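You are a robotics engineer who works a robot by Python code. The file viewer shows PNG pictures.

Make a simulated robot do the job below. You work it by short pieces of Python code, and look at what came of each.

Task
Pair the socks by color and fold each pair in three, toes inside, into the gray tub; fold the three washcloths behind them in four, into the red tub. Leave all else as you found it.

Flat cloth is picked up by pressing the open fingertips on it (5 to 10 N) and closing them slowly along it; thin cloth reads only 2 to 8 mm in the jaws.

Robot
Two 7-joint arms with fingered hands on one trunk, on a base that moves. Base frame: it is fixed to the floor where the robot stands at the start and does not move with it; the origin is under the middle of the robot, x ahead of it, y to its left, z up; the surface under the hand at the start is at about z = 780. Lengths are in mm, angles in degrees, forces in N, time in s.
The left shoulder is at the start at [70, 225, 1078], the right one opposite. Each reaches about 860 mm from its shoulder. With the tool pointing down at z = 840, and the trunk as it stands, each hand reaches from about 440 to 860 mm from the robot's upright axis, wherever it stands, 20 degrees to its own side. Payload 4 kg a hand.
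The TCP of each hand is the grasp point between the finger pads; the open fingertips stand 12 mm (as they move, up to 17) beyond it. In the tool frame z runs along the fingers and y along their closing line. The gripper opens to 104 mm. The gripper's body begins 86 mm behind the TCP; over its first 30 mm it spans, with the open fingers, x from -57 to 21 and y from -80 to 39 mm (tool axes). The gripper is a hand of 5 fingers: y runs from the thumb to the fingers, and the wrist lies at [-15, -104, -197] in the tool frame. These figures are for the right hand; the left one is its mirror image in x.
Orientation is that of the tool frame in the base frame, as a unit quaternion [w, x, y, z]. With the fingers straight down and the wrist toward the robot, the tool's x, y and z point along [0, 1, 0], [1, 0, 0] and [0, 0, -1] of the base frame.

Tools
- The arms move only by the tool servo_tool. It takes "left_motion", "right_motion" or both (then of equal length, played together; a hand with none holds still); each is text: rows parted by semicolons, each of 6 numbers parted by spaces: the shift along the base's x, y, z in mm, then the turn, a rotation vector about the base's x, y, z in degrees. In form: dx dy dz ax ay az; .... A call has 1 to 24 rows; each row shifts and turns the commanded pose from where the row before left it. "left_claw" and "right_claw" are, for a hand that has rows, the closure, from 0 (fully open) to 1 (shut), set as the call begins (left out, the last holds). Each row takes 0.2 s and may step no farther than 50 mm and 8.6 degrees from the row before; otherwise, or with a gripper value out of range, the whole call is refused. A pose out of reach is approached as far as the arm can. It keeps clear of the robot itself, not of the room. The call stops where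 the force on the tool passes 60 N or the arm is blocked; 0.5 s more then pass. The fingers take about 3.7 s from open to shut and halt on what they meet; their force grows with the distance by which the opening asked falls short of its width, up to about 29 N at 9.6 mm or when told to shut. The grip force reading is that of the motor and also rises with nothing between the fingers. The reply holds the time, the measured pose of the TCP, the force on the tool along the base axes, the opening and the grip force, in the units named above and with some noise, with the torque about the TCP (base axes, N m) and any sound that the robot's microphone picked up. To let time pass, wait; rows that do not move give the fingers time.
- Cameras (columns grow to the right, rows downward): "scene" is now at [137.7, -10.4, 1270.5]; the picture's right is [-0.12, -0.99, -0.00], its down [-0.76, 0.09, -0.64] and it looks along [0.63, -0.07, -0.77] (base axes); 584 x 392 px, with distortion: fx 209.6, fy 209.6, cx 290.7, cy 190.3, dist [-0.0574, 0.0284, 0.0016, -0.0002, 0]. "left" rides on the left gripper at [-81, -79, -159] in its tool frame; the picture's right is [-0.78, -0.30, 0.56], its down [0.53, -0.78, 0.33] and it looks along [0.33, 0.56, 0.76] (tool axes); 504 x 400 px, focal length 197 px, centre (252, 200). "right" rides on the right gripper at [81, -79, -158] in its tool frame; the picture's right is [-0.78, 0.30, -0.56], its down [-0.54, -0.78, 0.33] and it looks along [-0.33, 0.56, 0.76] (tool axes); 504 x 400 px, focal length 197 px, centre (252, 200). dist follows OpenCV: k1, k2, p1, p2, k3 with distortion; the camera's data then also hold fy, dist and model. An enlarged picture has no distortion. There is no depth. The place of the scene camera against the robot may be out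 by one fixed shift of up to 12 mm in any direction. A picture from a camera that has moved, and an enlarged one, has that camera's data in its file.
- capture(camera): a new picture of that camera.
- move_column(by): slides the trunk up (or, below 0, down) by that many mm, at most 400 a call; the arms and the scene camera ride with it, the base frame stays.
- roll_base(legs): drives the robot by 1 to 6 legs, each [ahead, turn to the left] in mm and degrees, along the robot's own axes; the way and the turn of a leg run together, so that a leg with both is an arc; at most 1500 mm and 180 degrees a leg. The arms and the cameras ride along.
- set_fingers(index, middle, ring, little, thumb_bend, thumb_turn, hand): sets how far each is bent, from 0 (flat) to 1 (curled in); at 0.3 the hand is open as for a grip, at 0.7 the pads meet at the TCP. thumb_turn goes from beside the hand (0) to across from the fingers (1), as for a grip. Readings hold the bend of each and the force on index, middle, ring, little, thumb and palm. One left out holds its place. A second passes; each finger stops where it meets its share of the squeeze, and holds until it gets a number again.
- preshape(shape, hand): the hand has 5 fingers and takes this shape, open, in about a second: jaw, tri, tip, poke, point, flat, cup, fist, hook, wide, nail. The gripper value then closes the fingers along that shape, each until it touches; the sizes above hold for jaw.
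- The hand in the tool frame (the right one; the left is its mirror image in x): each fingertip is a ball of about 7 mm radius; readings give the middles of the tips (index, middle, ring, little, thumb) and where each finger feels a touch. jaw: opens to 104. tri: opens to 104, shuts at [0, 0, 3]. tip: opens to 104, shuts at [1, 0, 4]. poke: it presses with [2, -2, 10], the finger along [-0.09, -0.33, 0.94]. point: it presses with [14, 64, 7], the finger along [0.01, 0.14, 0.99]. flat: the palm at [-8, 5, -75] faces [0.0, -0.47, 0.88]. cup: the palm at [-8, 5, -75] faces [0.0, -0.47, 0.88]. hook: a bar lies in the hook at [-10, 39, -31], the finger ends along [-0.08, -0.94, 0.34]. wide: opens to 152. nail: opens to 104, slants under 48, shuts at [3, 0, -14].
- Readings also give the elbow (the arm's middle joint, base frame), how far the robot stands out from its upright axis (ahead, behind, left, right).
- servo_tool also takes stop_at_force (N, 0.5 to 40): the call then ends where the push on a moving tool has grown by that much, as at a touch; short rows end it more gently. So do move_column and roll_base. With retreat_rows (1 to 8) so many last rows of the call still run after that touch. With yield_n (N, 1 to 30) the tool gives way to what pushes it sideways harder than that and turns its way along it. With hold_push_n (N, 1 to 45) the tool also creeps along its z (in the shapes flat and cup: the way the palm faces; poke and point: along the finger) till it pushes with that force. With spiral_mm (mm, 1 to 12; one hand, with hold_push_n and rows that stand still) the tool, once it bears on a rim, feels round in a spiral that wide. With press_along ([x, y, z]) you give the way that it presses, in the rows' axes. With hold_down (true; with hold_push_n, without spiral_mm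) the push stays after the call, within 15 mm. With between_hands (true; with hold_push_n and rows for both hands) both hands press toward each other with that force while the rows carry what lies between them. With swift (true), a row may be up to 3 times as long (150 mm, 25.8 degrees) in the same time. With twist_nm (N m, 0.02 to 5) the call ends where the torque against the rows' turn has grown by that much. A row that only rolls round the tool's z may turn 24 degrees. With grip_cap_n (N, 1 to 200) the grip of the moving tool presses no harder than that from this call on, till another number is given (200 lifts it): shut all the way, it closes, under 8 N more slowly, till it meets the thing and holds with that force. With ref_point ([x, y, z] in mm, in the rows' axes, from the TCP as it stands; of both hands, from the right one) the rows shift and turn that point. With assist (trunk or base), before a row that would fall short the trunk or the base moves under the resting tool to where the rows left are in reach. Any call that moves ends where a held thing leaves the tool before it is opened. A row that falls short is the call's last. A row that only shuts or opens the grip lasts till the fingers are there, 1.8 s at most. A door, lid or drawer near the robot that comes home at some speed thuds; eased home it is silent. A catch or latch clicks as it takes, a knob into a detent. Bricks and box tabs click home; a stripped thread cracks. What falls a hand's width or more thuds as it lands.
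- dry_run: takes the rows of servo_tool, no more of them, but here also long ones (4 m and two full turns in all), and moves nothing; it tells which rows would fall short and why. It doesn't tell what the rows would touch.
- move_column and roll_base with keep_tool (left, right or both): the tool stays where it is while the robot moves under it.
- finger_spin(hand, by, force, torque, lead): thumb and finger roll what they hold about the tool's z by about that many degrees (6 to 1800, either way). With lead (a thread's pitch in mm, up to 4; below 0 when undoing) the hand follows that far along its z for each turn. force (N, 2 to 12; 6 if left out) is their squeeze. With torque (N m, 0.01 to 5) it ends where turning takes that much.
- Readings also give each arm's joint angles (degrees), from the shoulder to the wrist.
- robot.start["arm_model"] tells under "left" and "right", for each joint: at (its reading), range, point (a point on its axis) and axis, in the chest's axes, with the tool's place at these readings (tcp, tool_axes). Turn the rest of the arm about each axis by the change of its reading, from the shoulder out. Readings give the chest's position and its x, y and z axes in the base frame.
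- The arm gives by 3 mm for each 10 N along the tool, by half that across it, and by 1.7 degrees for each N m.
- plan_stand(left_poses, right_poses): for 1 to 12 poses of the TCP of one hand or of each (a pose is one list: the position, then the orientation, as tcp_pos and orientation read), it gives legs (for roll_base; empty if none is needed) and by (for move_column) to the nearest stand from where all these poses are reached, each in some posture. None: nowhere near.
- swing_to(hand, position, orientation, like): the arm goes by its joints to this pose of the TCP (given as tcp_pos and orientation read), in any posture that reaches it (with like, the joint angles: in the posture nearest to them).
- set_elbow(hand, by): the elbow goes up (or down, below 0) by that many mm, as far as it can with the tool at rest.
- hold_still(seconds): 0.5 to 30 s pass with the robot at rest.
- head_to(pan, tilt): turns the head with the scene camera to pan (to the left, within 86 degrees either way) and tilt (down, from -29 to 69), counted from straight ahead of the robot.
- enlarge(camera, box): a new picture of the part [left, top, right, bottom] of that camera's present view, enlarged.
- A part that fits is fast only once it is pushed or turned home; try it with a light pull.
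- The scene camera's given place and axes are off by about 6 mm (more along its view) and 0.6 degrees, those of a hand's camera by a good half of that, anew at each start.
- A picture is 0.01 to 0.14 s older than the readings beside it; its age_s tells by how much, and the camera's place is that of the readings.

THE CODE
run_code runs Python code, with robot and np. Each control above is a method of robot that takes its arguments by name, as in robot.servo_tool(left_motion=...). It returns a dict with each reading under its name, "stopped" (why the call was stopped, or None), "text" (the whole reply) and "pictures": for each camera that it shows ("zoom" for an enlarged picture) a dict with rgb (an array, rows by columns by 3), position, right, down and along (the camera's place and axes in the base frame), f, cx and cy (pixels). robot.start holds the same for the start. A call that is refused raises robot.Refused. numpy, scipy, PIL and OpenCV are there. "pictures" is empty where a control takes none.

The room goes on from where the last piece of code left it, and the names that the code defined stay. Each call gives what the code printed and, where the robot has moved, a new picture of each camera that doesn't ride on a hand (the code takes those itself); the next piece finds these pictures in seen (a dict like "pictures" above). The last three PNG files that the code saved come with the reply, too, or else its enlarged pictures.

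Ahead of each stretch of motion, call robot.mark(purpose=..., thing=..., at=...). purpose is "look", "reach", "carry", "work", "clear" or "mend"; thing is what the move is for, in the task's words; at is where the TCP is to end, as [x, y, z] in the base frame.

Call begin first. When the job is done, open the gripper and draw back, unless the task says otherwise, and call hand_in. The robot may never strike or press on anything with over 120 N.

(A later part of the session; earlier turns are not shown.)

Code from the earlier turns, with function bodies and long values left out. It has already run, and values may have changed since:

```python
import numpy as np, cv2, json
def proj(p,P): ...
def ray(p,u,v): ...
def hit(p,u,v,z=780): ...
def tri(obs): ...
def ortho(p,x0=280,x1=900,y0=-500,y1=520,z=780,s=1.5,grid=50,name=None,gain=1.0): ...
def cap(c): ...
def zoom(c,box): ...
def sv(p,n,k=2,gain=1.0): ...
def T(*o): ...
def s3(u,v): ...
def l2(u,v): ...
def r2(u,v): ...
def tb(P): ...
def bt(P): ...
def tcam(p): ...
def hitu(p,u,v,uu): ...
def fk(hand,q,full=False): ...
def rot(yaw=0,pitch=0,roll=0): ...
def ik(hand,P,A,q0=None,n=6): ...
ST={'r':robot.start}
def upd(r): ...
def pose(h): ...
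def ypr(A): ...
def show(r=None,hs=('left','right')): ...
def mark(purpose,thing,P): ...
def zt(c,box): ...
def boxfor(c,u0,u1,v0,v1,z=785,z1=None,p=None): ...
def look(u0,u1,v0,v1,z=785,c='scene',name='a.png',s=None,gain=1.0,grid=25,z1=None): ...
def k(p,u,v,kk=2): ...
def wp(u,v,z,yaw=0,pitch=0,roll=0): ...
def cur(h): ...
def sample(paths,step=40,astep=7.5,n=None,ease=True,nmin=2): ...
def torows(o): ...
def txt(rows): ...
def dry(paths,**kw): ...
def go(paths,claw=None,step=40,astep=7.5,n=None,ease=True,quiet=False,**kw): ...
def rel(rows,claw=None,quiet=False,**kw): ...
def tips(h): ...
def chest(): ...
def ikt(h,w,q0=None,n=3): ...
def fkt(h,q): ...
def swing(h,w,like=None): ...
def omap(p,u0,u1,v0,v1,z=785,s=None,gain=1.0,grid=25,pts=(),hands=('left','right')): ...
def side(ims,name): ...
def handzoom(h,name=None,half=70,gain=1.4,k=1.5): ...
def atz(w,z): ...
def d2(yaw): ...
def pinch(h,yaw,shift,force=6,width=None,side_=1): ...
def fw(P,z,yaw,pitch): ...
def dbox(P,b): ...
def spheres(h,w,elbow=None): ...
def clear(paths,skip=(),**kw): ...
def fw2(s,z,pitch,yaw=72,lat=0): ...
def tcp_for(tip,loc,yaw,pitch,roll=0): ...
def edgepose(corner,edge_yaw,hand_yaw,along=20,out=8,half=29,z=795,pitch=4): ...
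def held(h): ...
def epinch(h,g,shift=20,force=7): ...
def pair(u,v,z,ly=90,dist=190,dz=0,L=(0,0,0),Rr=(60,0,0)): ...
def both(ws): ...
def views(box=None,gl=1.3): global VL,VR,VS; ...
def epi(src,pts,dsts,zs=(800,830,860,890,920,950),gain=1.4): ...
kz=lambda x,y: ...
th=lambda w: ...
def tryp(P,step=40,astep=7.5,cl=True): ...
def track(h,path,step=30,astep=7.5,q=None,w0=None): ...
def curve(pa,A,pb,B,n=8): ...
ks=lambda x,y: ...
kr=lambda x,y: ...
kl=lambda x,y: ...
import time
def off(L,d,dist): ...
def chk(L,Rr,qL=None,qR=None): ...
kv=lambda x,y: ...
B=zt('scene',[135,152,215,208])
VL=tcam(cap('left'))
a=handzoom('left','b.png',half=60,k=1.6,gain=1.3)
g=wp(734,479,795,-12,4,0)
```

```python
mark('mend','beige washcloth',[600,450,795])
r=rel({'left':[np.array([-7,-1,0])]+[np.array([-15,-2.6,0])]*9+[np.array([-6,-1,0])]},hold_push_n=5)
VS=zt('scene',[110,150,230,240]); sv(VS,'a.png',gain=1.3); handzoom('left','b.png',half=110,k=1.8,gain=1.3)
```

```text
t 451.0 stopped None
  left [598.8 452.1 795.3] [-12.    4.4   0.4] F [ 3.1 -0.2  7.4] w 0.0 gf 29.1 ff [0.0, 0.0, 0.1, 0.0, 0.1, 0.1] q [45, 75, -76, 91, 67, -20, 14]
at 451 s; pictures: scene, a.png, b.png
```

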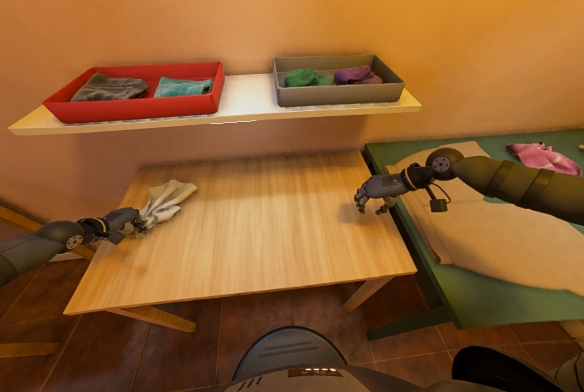

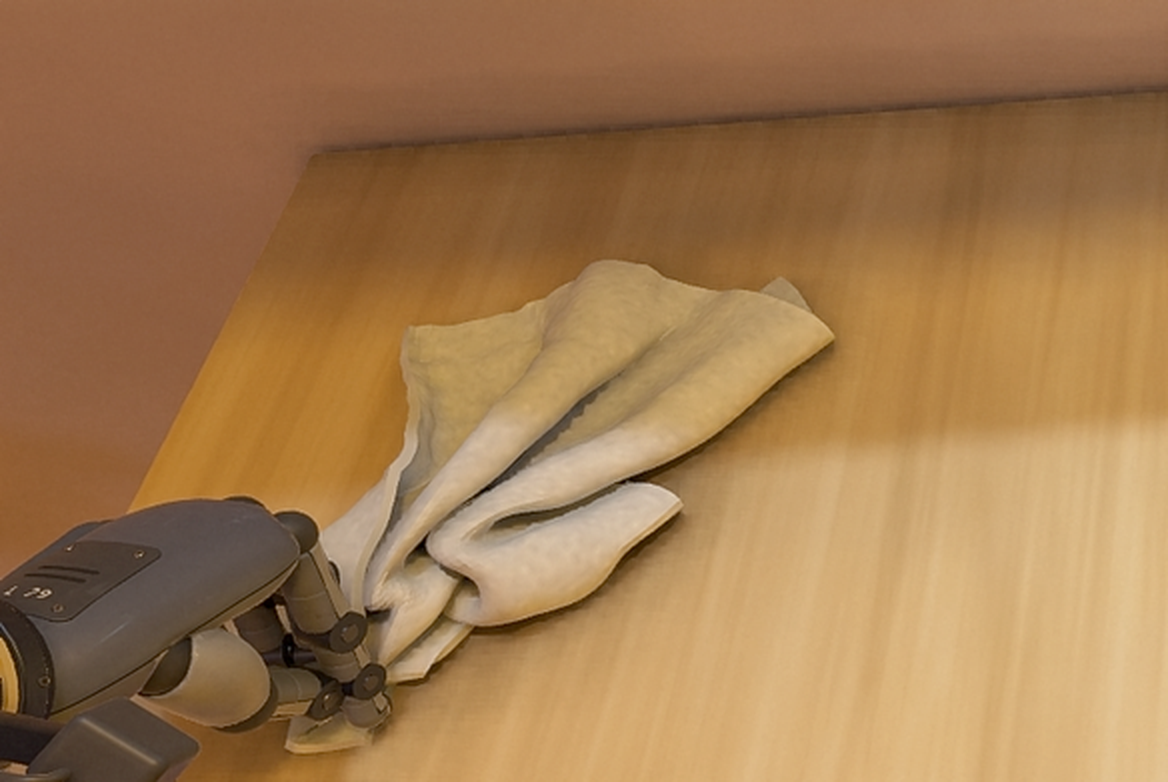

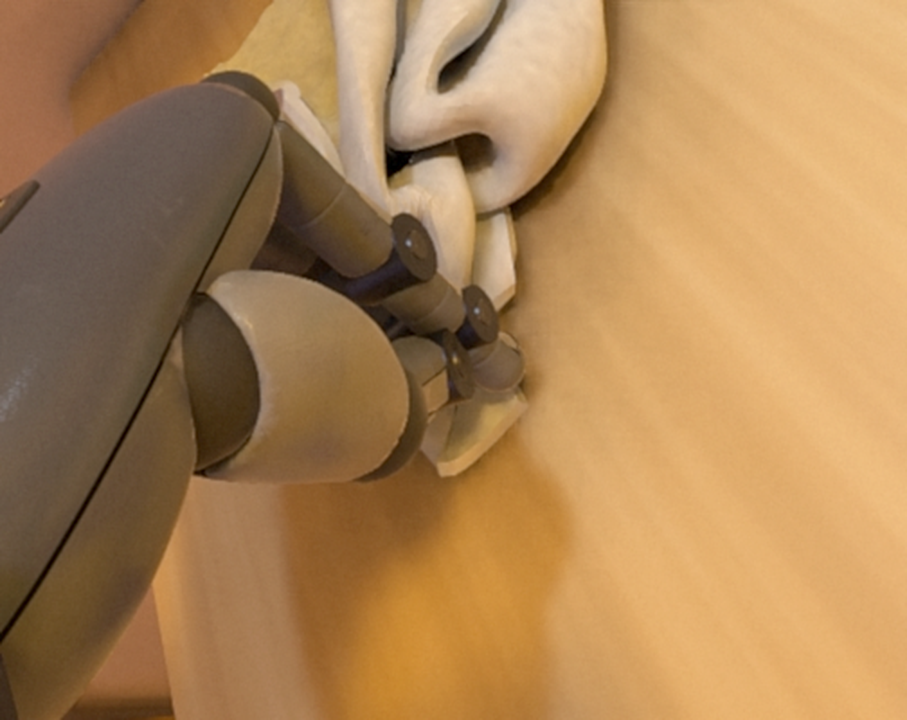

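```python
mark('work','beige washcloth',[515,200,795])
pts=np.array([[599,452],[575,425],[548,365],[528,285],[515,200]],float)
from scipy.interpolate import CubicSpline
s_=np.r_[0,np.cumsum(np.linalg.norm(np.diff(pts,axis=0),axis=1))]; cs=CubicSpline(s_,pts); n=15
tt=np.linspace(0,1,n+1); tt=0.6*tt+0.4*(tt*tt*(3-2*tt)); X=cs(tt*s_[-1]); D=np.diff(X,axis=0)
rows=[np.r_[d,0,0,0,42/n] for d in D]
r=rel({'left':rows},hold_push_n=5)
VS=zt('scene',[100,150,280,280]); sv(VS,'a.png',gain=1.2); sv(tcam(cap('left')),'b.png',gain=1.2)
```

```text
t 454.6 stopped None
  left [512.5 200.8 795.4] [29.9  4.3  0.1] F [1.3 3.9 5.2] w 0.0 gf 29.0 ff [0.0, 0.0, 0.1, 0.0, 0.0, 0.0] q [25, 40, -63, 121, -1, -98, 92]
at 455 s; pictures: scene, a.png, b.png
```

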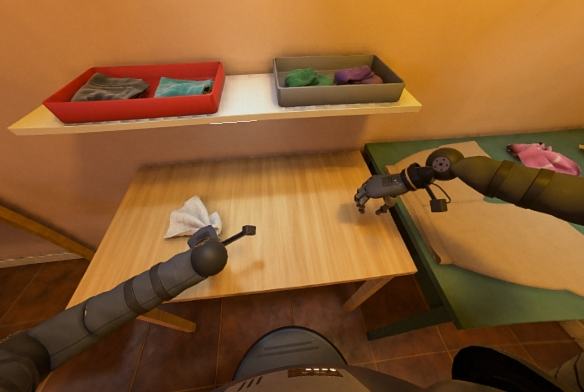

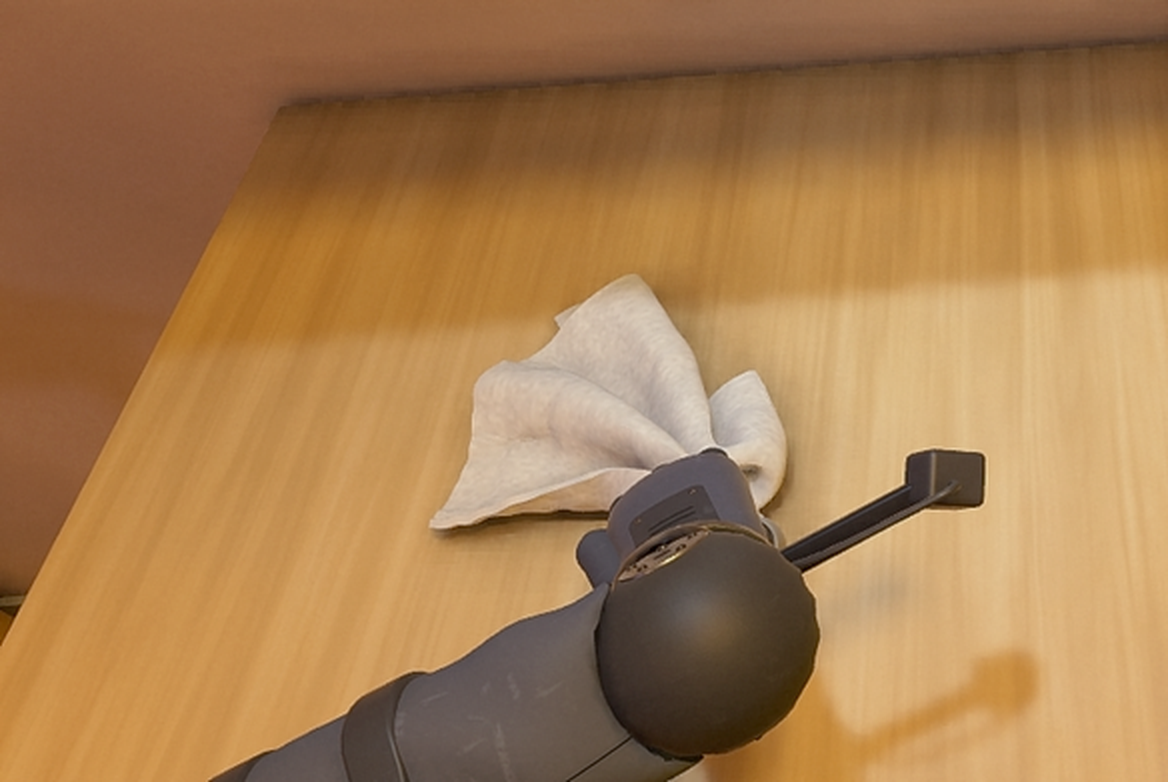

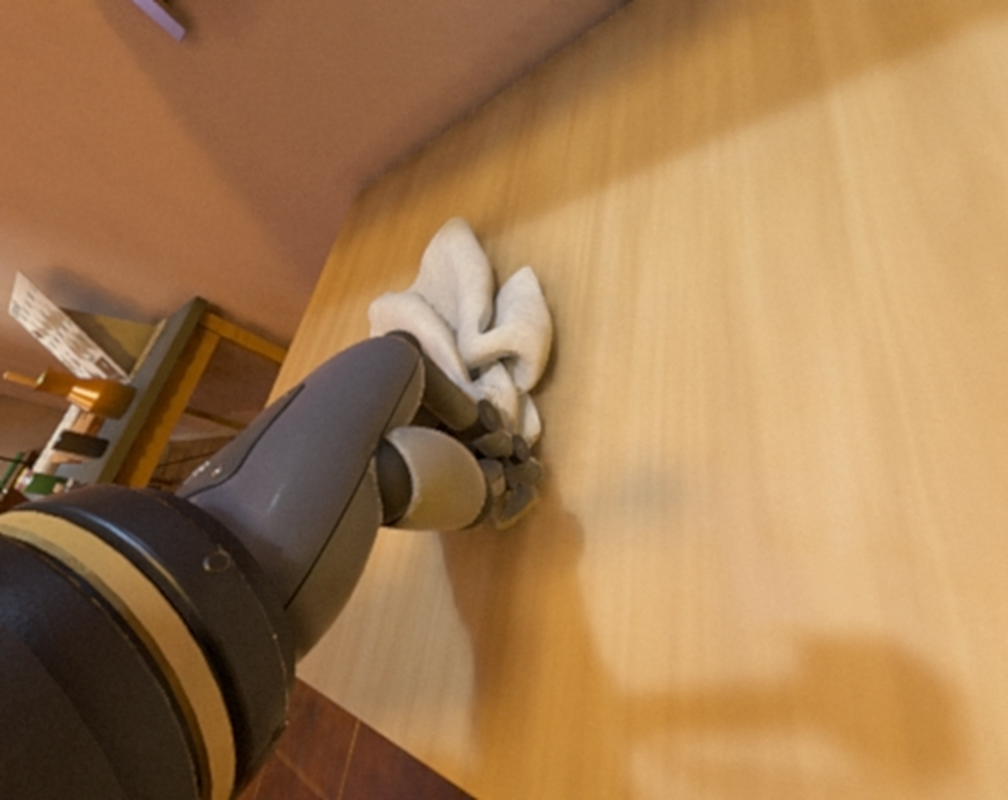

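```python
ZS=zt('scene',[155,188,235,248]); omap(ZS,490,760,170,460,785,gain=1.1,s=3,hands=()).save('a.png')
q=k(VS,431,528); Bc=hit(VS,q[1],q[2],785); q=k(VS,470,522); Be=hit(VS,q[1],q[2],790); print(Bc,Be)
```

```text
[571.03268308 381.38847649 785.        ] [569.52221751 358.20225255 790.        ]
at 455 s; pictures: a.png
```

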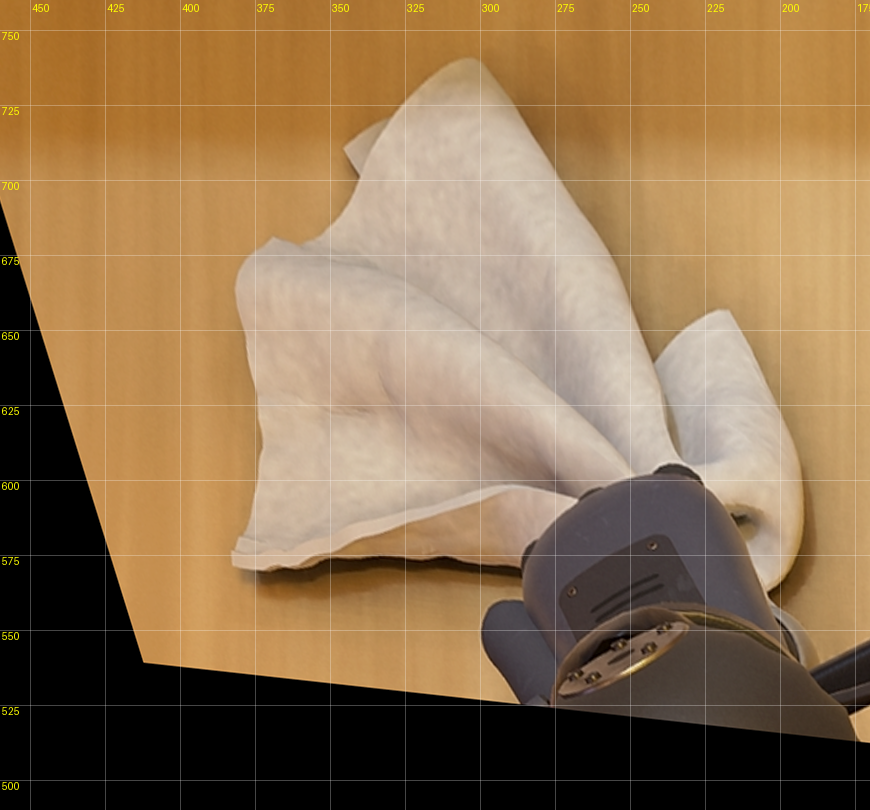

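```python
gL=wp(580,354,832,0,4,0)
P={'left':[wp(508,202,818,28,4,0),wp(520,240,852,20,4,0),wp(560,325,855,6,4,0),gL]}
if tryp(P):
    mark('reach','beige washcloth',atz(gL,795)[:3])
    r=go({'left':[P['left'][0]]},n=1,quiet=True)
    r=go({'left':P['left'][1:]},claw={'left':0.58},step=22)
    VL=tcam(cap('left')); omap(VL,520,660,290,430,787,gain=1.1,s=5,hands=('left',)).save('a.png'); handzoom('left','b.png',half=120,k=2,gain=1.1); print(tips('left').round(0))
    ZS=zt('scene',[150,188,240,255]); sv(ZS,'c.png',gain=1.0,k=1.7)
```

```text
left {'table': (38, 0)}
8 ok
t 458.7 stopped None
  left [579.7 353.4 831.8] [ 0.2  3.9 -0.1] F [0.5 1.1 0. ] w 41.0 gf 0.0 ff [0.0, 0.1, 0.0, 0.0, 0.0, 0.0] q [29, 70, -54, 113, 30, -48, 56]
[[608. 347. 830.]
 [609. 365. 830.]
 [609. 381. 834.]
 [610. 397. 846.]
 [550. 353. 828.]]
at 459 s; pictures: scene, a.png, b.png, c.png
```

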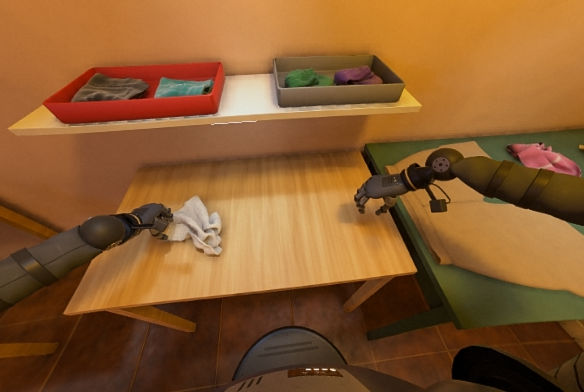

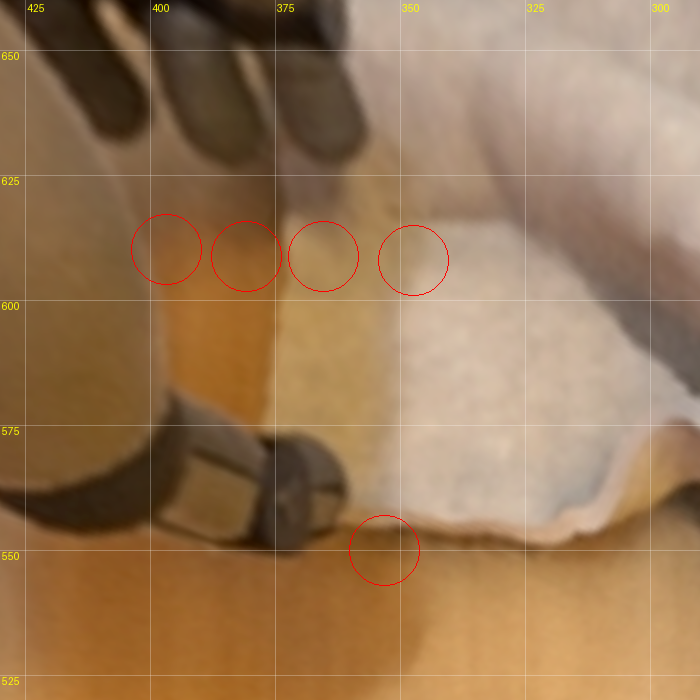

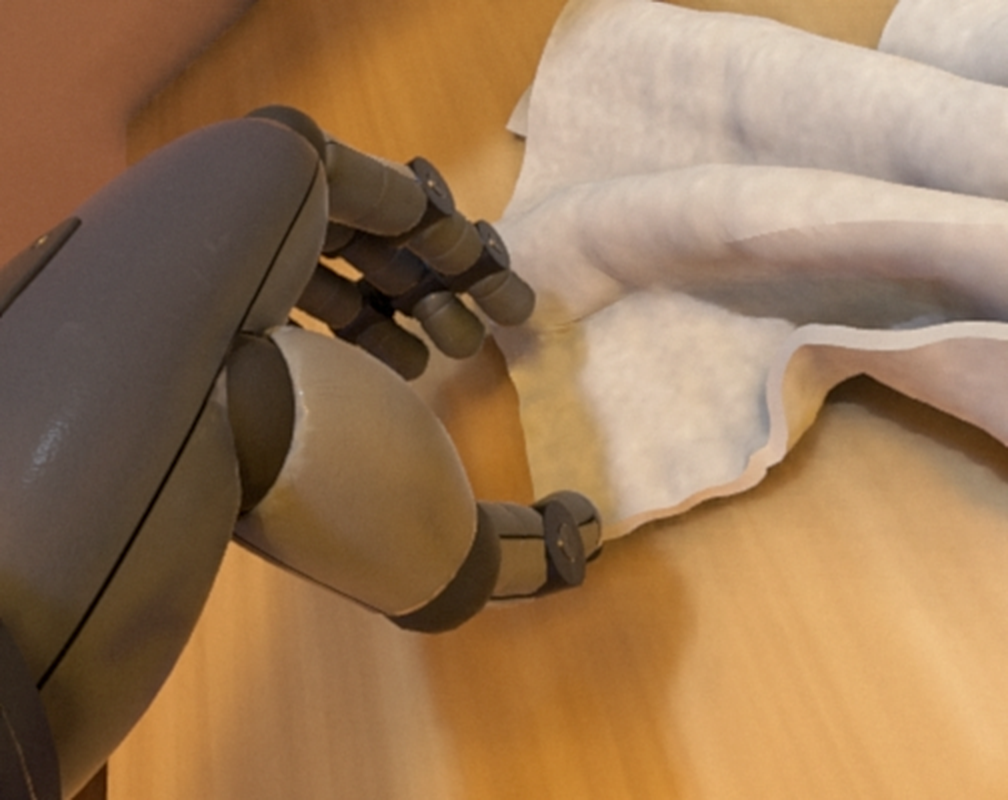

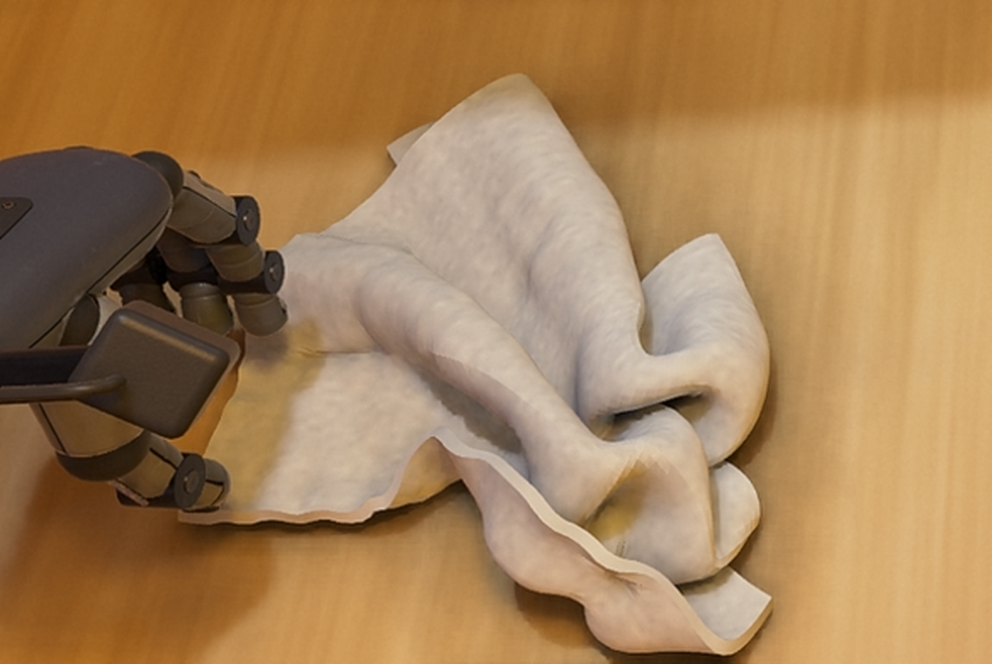

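```python
g=wp(575,355,796,0,6,0)
ok=epinch('left',g,shift=19,force=8)
ZS=zt('scene',[150,188,240,255]); sv(ZS,'a.png',gain=1.0,k=1.7)
```

```text
t 463.7 stopped None
  left [594.4 354.7 795.3] [-0.3  5.8  0.1] F [-1.1  0.6  7.4] w 0.0 gf 29.0 ff [0.1, 0.0, 0.0, 0.1, 0.0, 0.0] q [27, 66, -55, 106, 25, -43, 57]
[[-6.3, 1.5, 4.7], [11.9, 3.1, 5.0], [26.6, 0.0, -0.1], [42.5, 2.1, -12.2], [1.1, -11.0, 4.8]] HELD
at 464 s; pictures: scene, c.png, a.png
```

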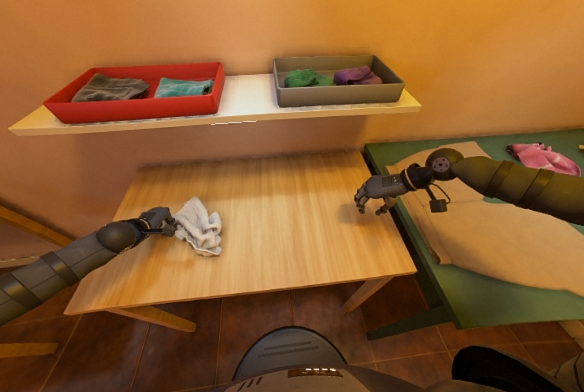

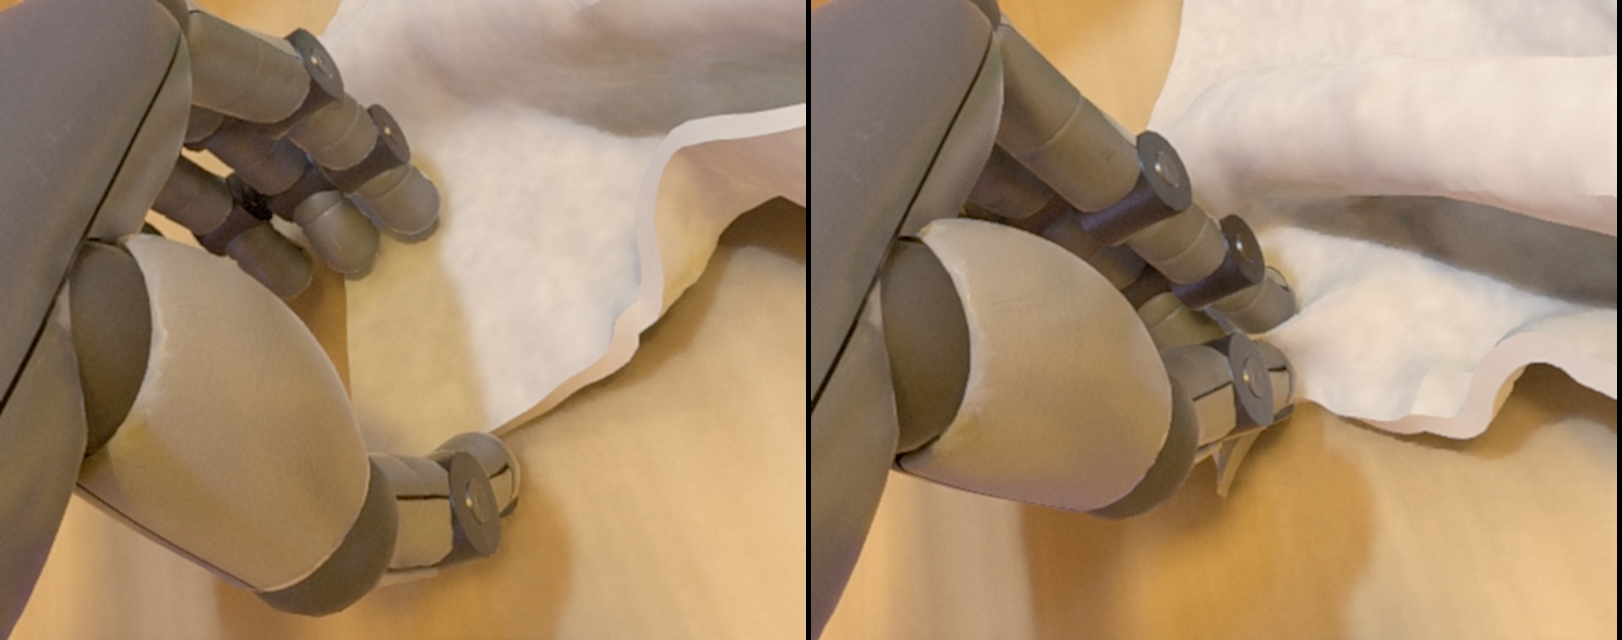

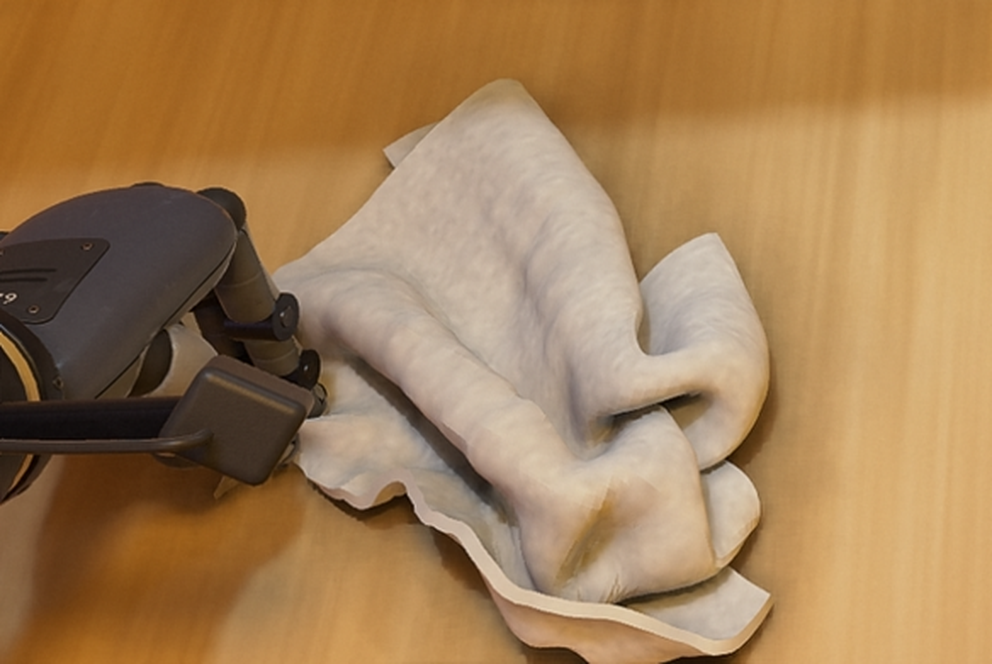

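```python
show()
p=look(440,790,130,450,z=790,name=None)
im=omap(p,440,790,130,450,z=790,s=2.6,gain=1.3); im.save('a.png')
VL=tcam(cap('left')); sv(VL,'b.png',gain=1.3)
VR=tcam(cap('right')); sv(VR,'c.png',gain=1.4)
print(ST['r']['left_fingertips'])
```

```text
t 463.7 stopped None
  left [594.4 354.7 795.3] [-0.3  5.8  0.1] F [-1.1  0.6  7.4] w 0.0 gf 29.0 ff [0.1, 0.0, 0.0, 0.1, 0.0, 0.0] q [27, 66, -55, 106, 25, -43, 57]
  right [ 534.8 -265.5  890.4] [70.1  0.1 -0.2] F [-0.7 -2.   0.2] w 30.1 gf 0.1 ff [0.1, 0.1, 0.1, 0.0, 0.0, 0.1] q [70, 74, -88, 107, 107, -47, -49]
[[-6.3, 1.5, 4.7], [11.9, 3.1, 5.0], [26.6, 0.0, -0.1], [42.5, 2.1, -12.2], [1.1, -11.0, 4.8]]
at 464 s; pictures: a.png, b.png, c.png
```

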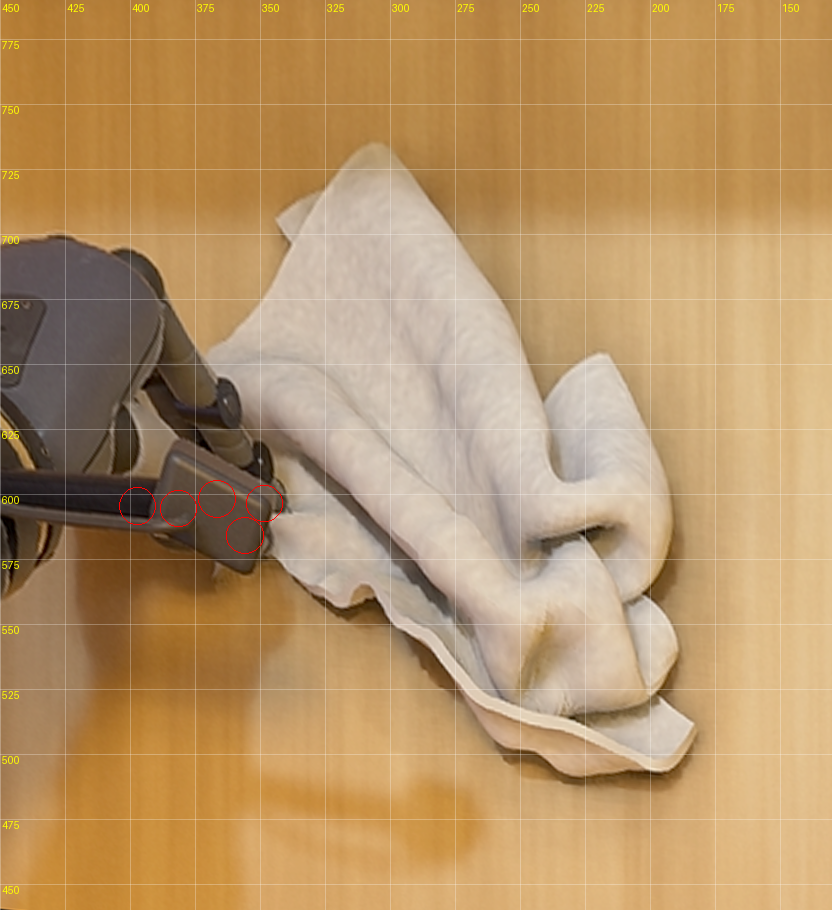

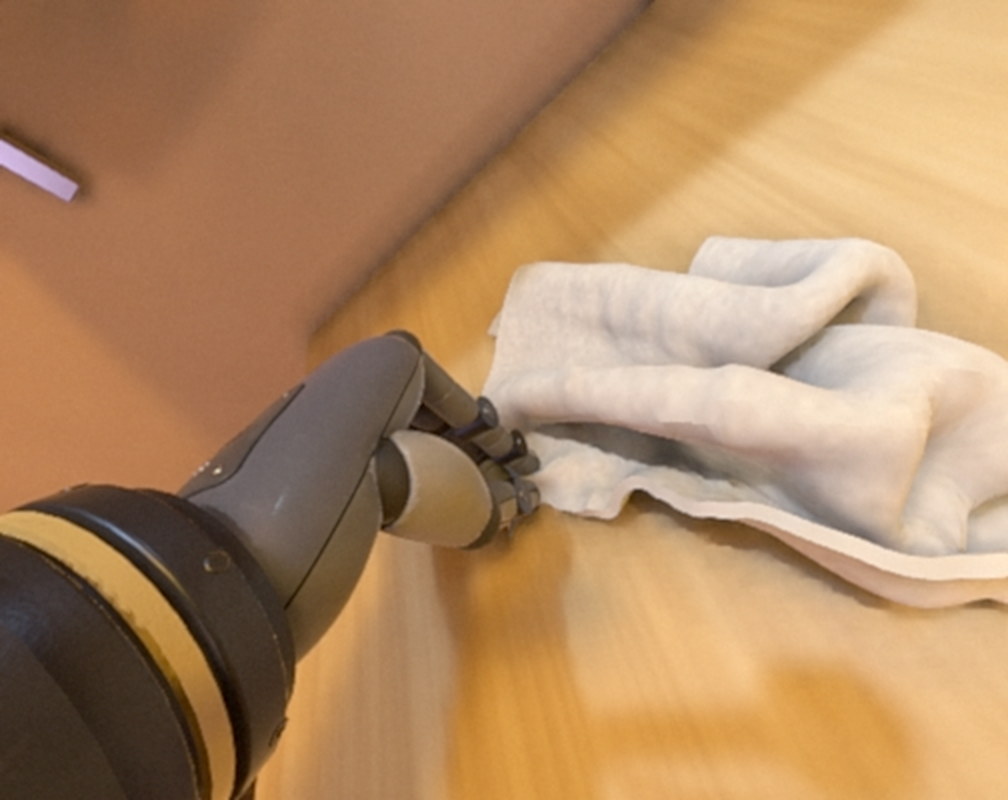

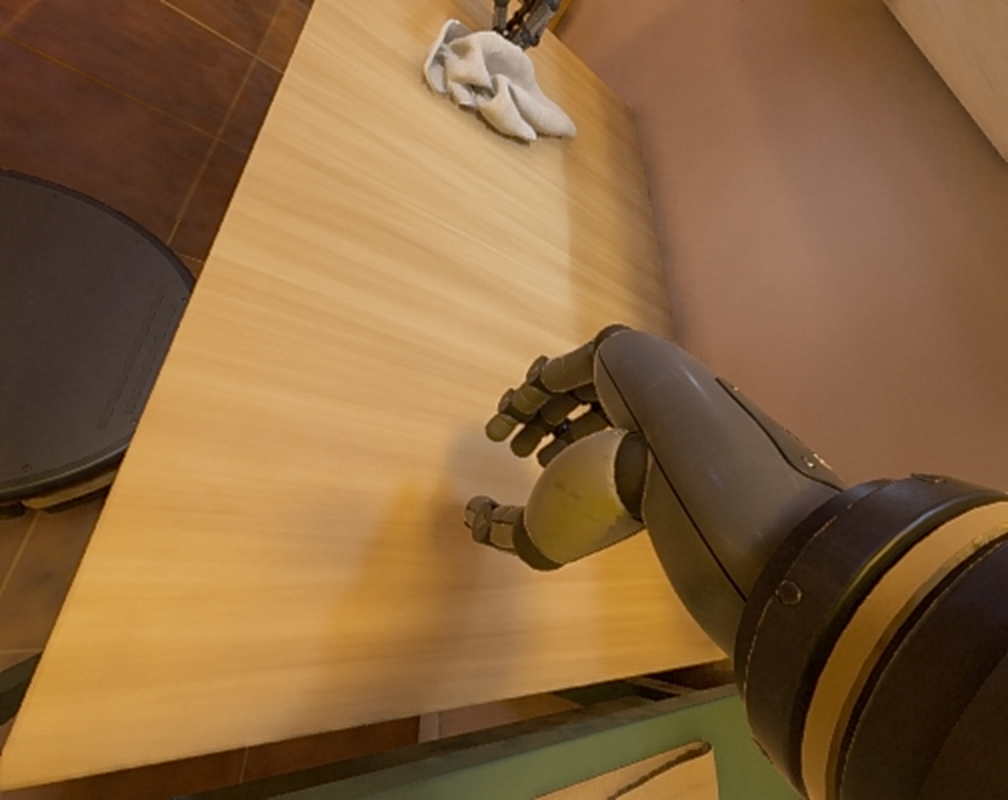

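```python
P={'left':[wp(592,352,830,0,6),wp(580,325,905,0,4)]}
mark('work','beige washcloth',[545,130,1175])
go(P,step=25)
print(ST['r']['left_fingertips'])
views([100,100,330,320])
```

```text
t 465.4 stopped None
  left [580.  326.2 902.1] [-0.2  3.9 -0.1] F [-0.4  0.3  0.9] w 0.0 gf 29.6 ff [0.1, 0.1, 0.0, 0.0, 0.0, 0.0] q [35, 71, -50, 121, 38, -59, 54]
[[-6.3, 1.5, 4.7], [11.9, 1.5, 4.6], [26.6, 0.0, -0.1], [42.5, 2.1, -12.2], [-0.5, -10.7, 3.6]]
at 466 s; pictures: scene, a.png, b.png, c.png
```

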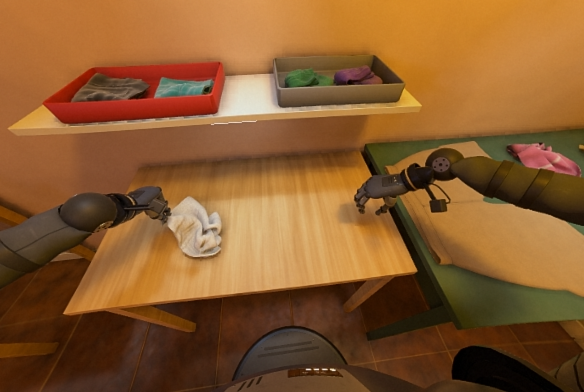

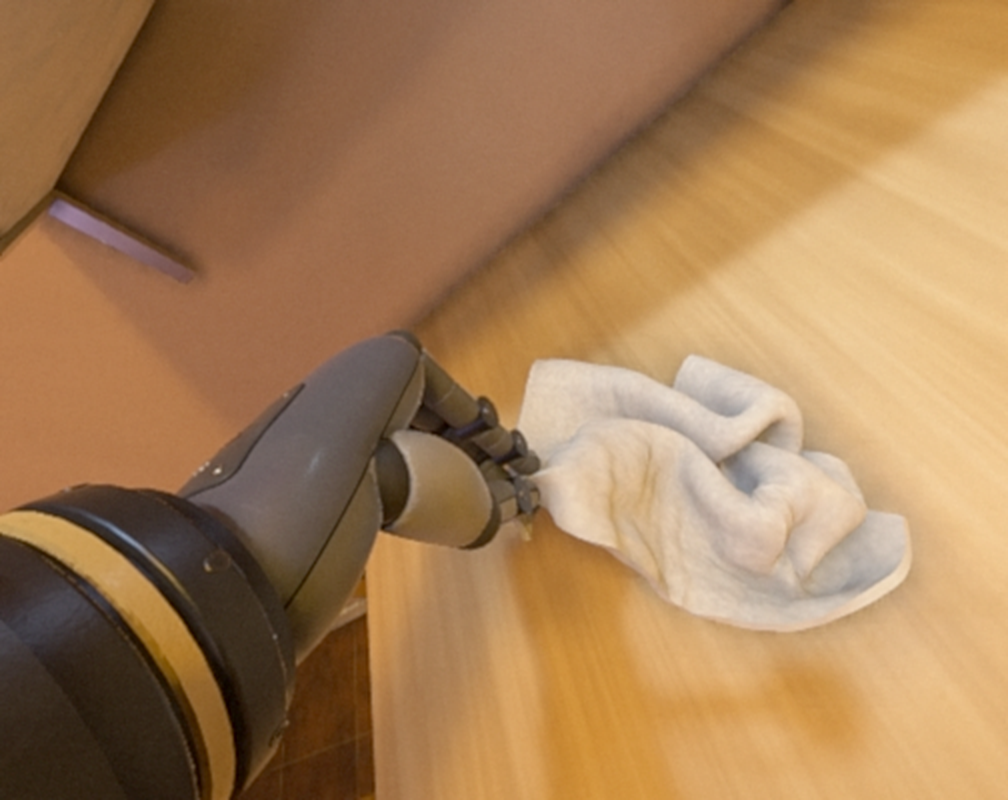

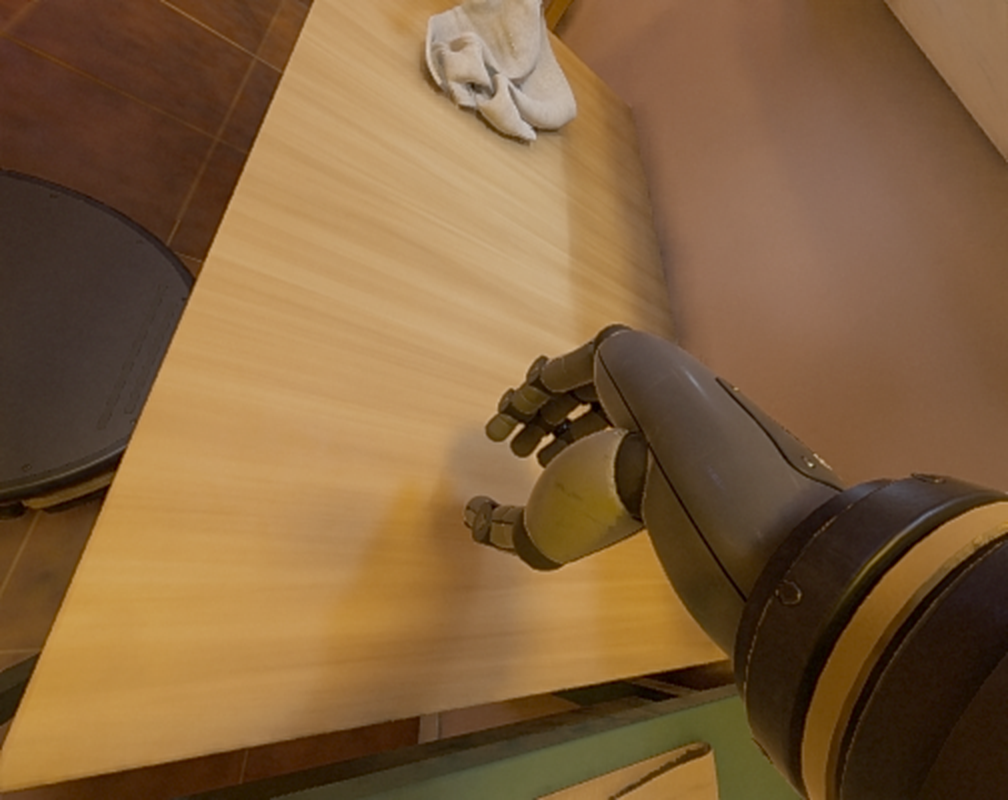

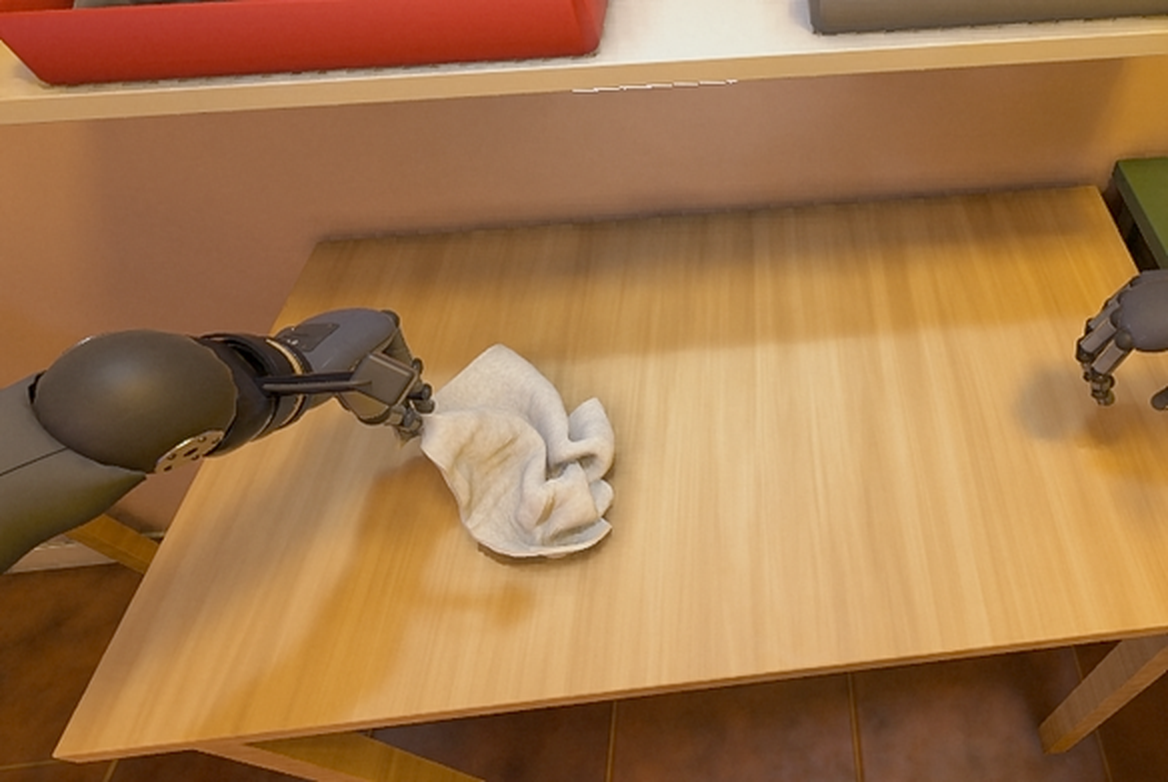

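```python
P={'left':[wp(565,280,1010,0,2),wp(550,215,1120,0,0),wp(545,150,1170,-5,0)],
   'right':[wp(530,-240,905,50,0,15),wp(520,-190,930,20,0,42),wp(520,-130,950,-5,0,60)]}
tryp(P)
```

```text
left {'shelf': (65, 5)}
right {}
hands (319, 14)
15 ok
at 466 s; pictures: scene
```

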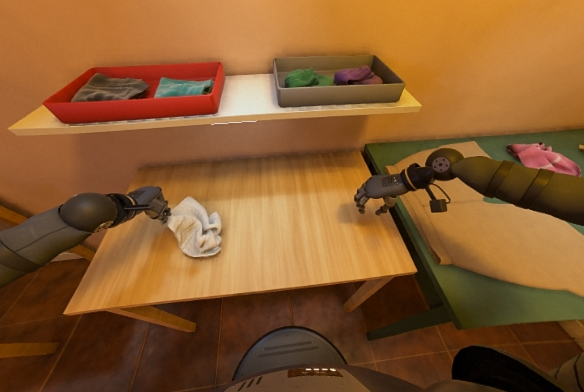

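```python
mark('work','beige washcloth',[545,150,1170])
go(P,claw={'right':0.56},step=35)
time.sleep(1.5)
views([150,60,390,300])
```

```text
t 470.2 stopped None
  left [ 545.8  149.2 1170.1] [-4.5 -0.1  0.3] F [-0.8  1.3  1.1] w 0.0 gf 28.1 ff [0.1, 0.1, 0.0, 0.1, 0.0, 0.0] q [95, 43, -62, 123, 73, -103, 68]
  right [ 519.3 -129.9  950.2] [-4.8  0.1 60.2] F [-0.2 -0.8  0.4] w 44.5 gf 0.1 ff [0.1, 0.0, 0.0, 0.0, 0.1, 0.0] q [-2, 63, -23, 128, 54, -22, 71]
at 472 s; pictures: scene, a.png, b.png, c.png
```

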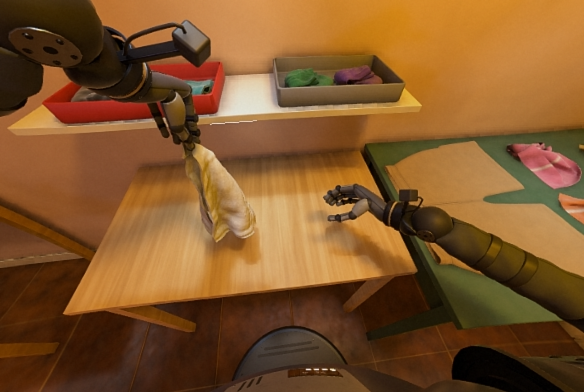

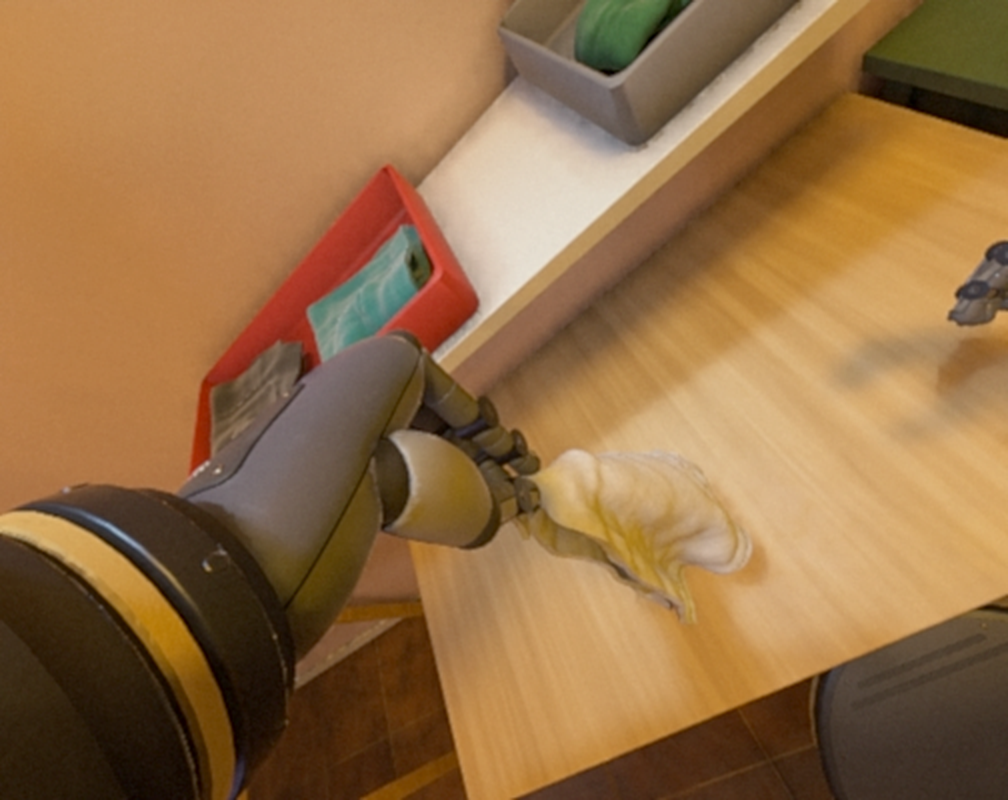

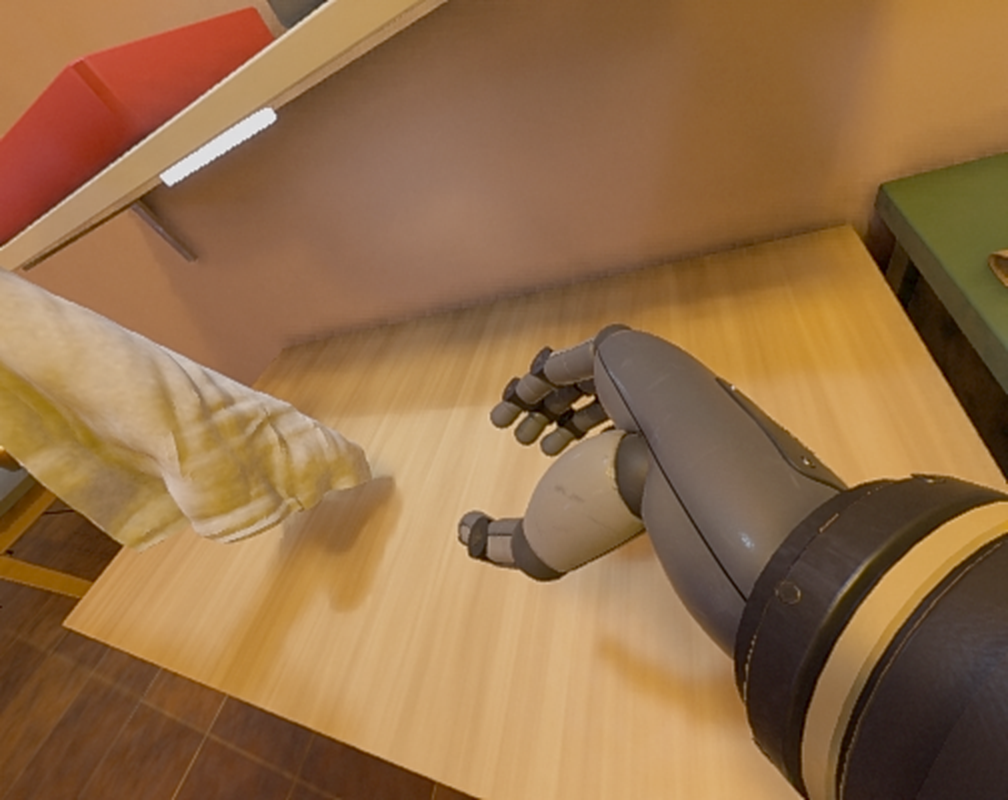

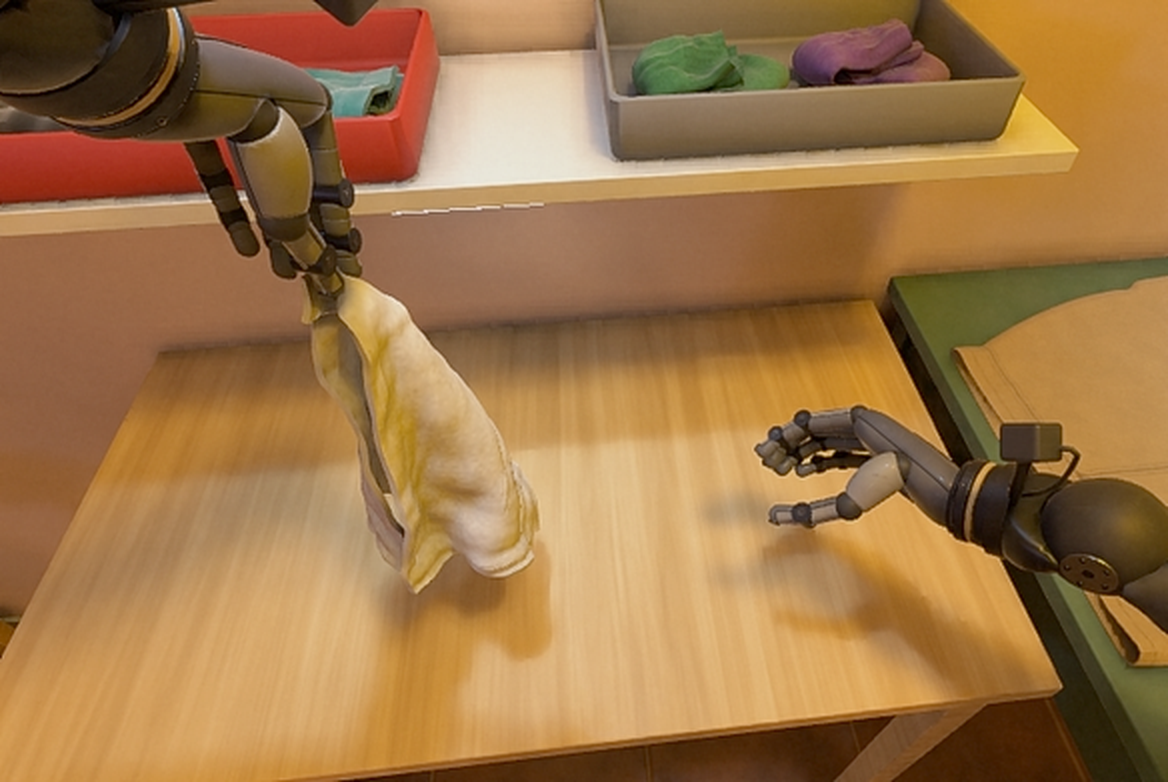

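```python
time.sleep(1.5)
ZS=zt('scene',[175,135,275,255]); ZL=zt('left',[250,205,390,325]); ZR=zt('right',[0,130,200,290])
for z,n in ((ZS,'a.png'),(ZL,'b.png'),(ZR,'c.png')):
    print(z['rgb'].shape, z['position'].round(0)); sv(z,n,k=2,gain=1.2)
```

```text
(391, 584, 3) [ 217.    2. 1401.]
(400, 504, 3) [ 459.   75. 1328.]
(400, 504, 3) [ 433. -220. 1100.]
at 474 s; pictures: a.png, b.png, c.png
```

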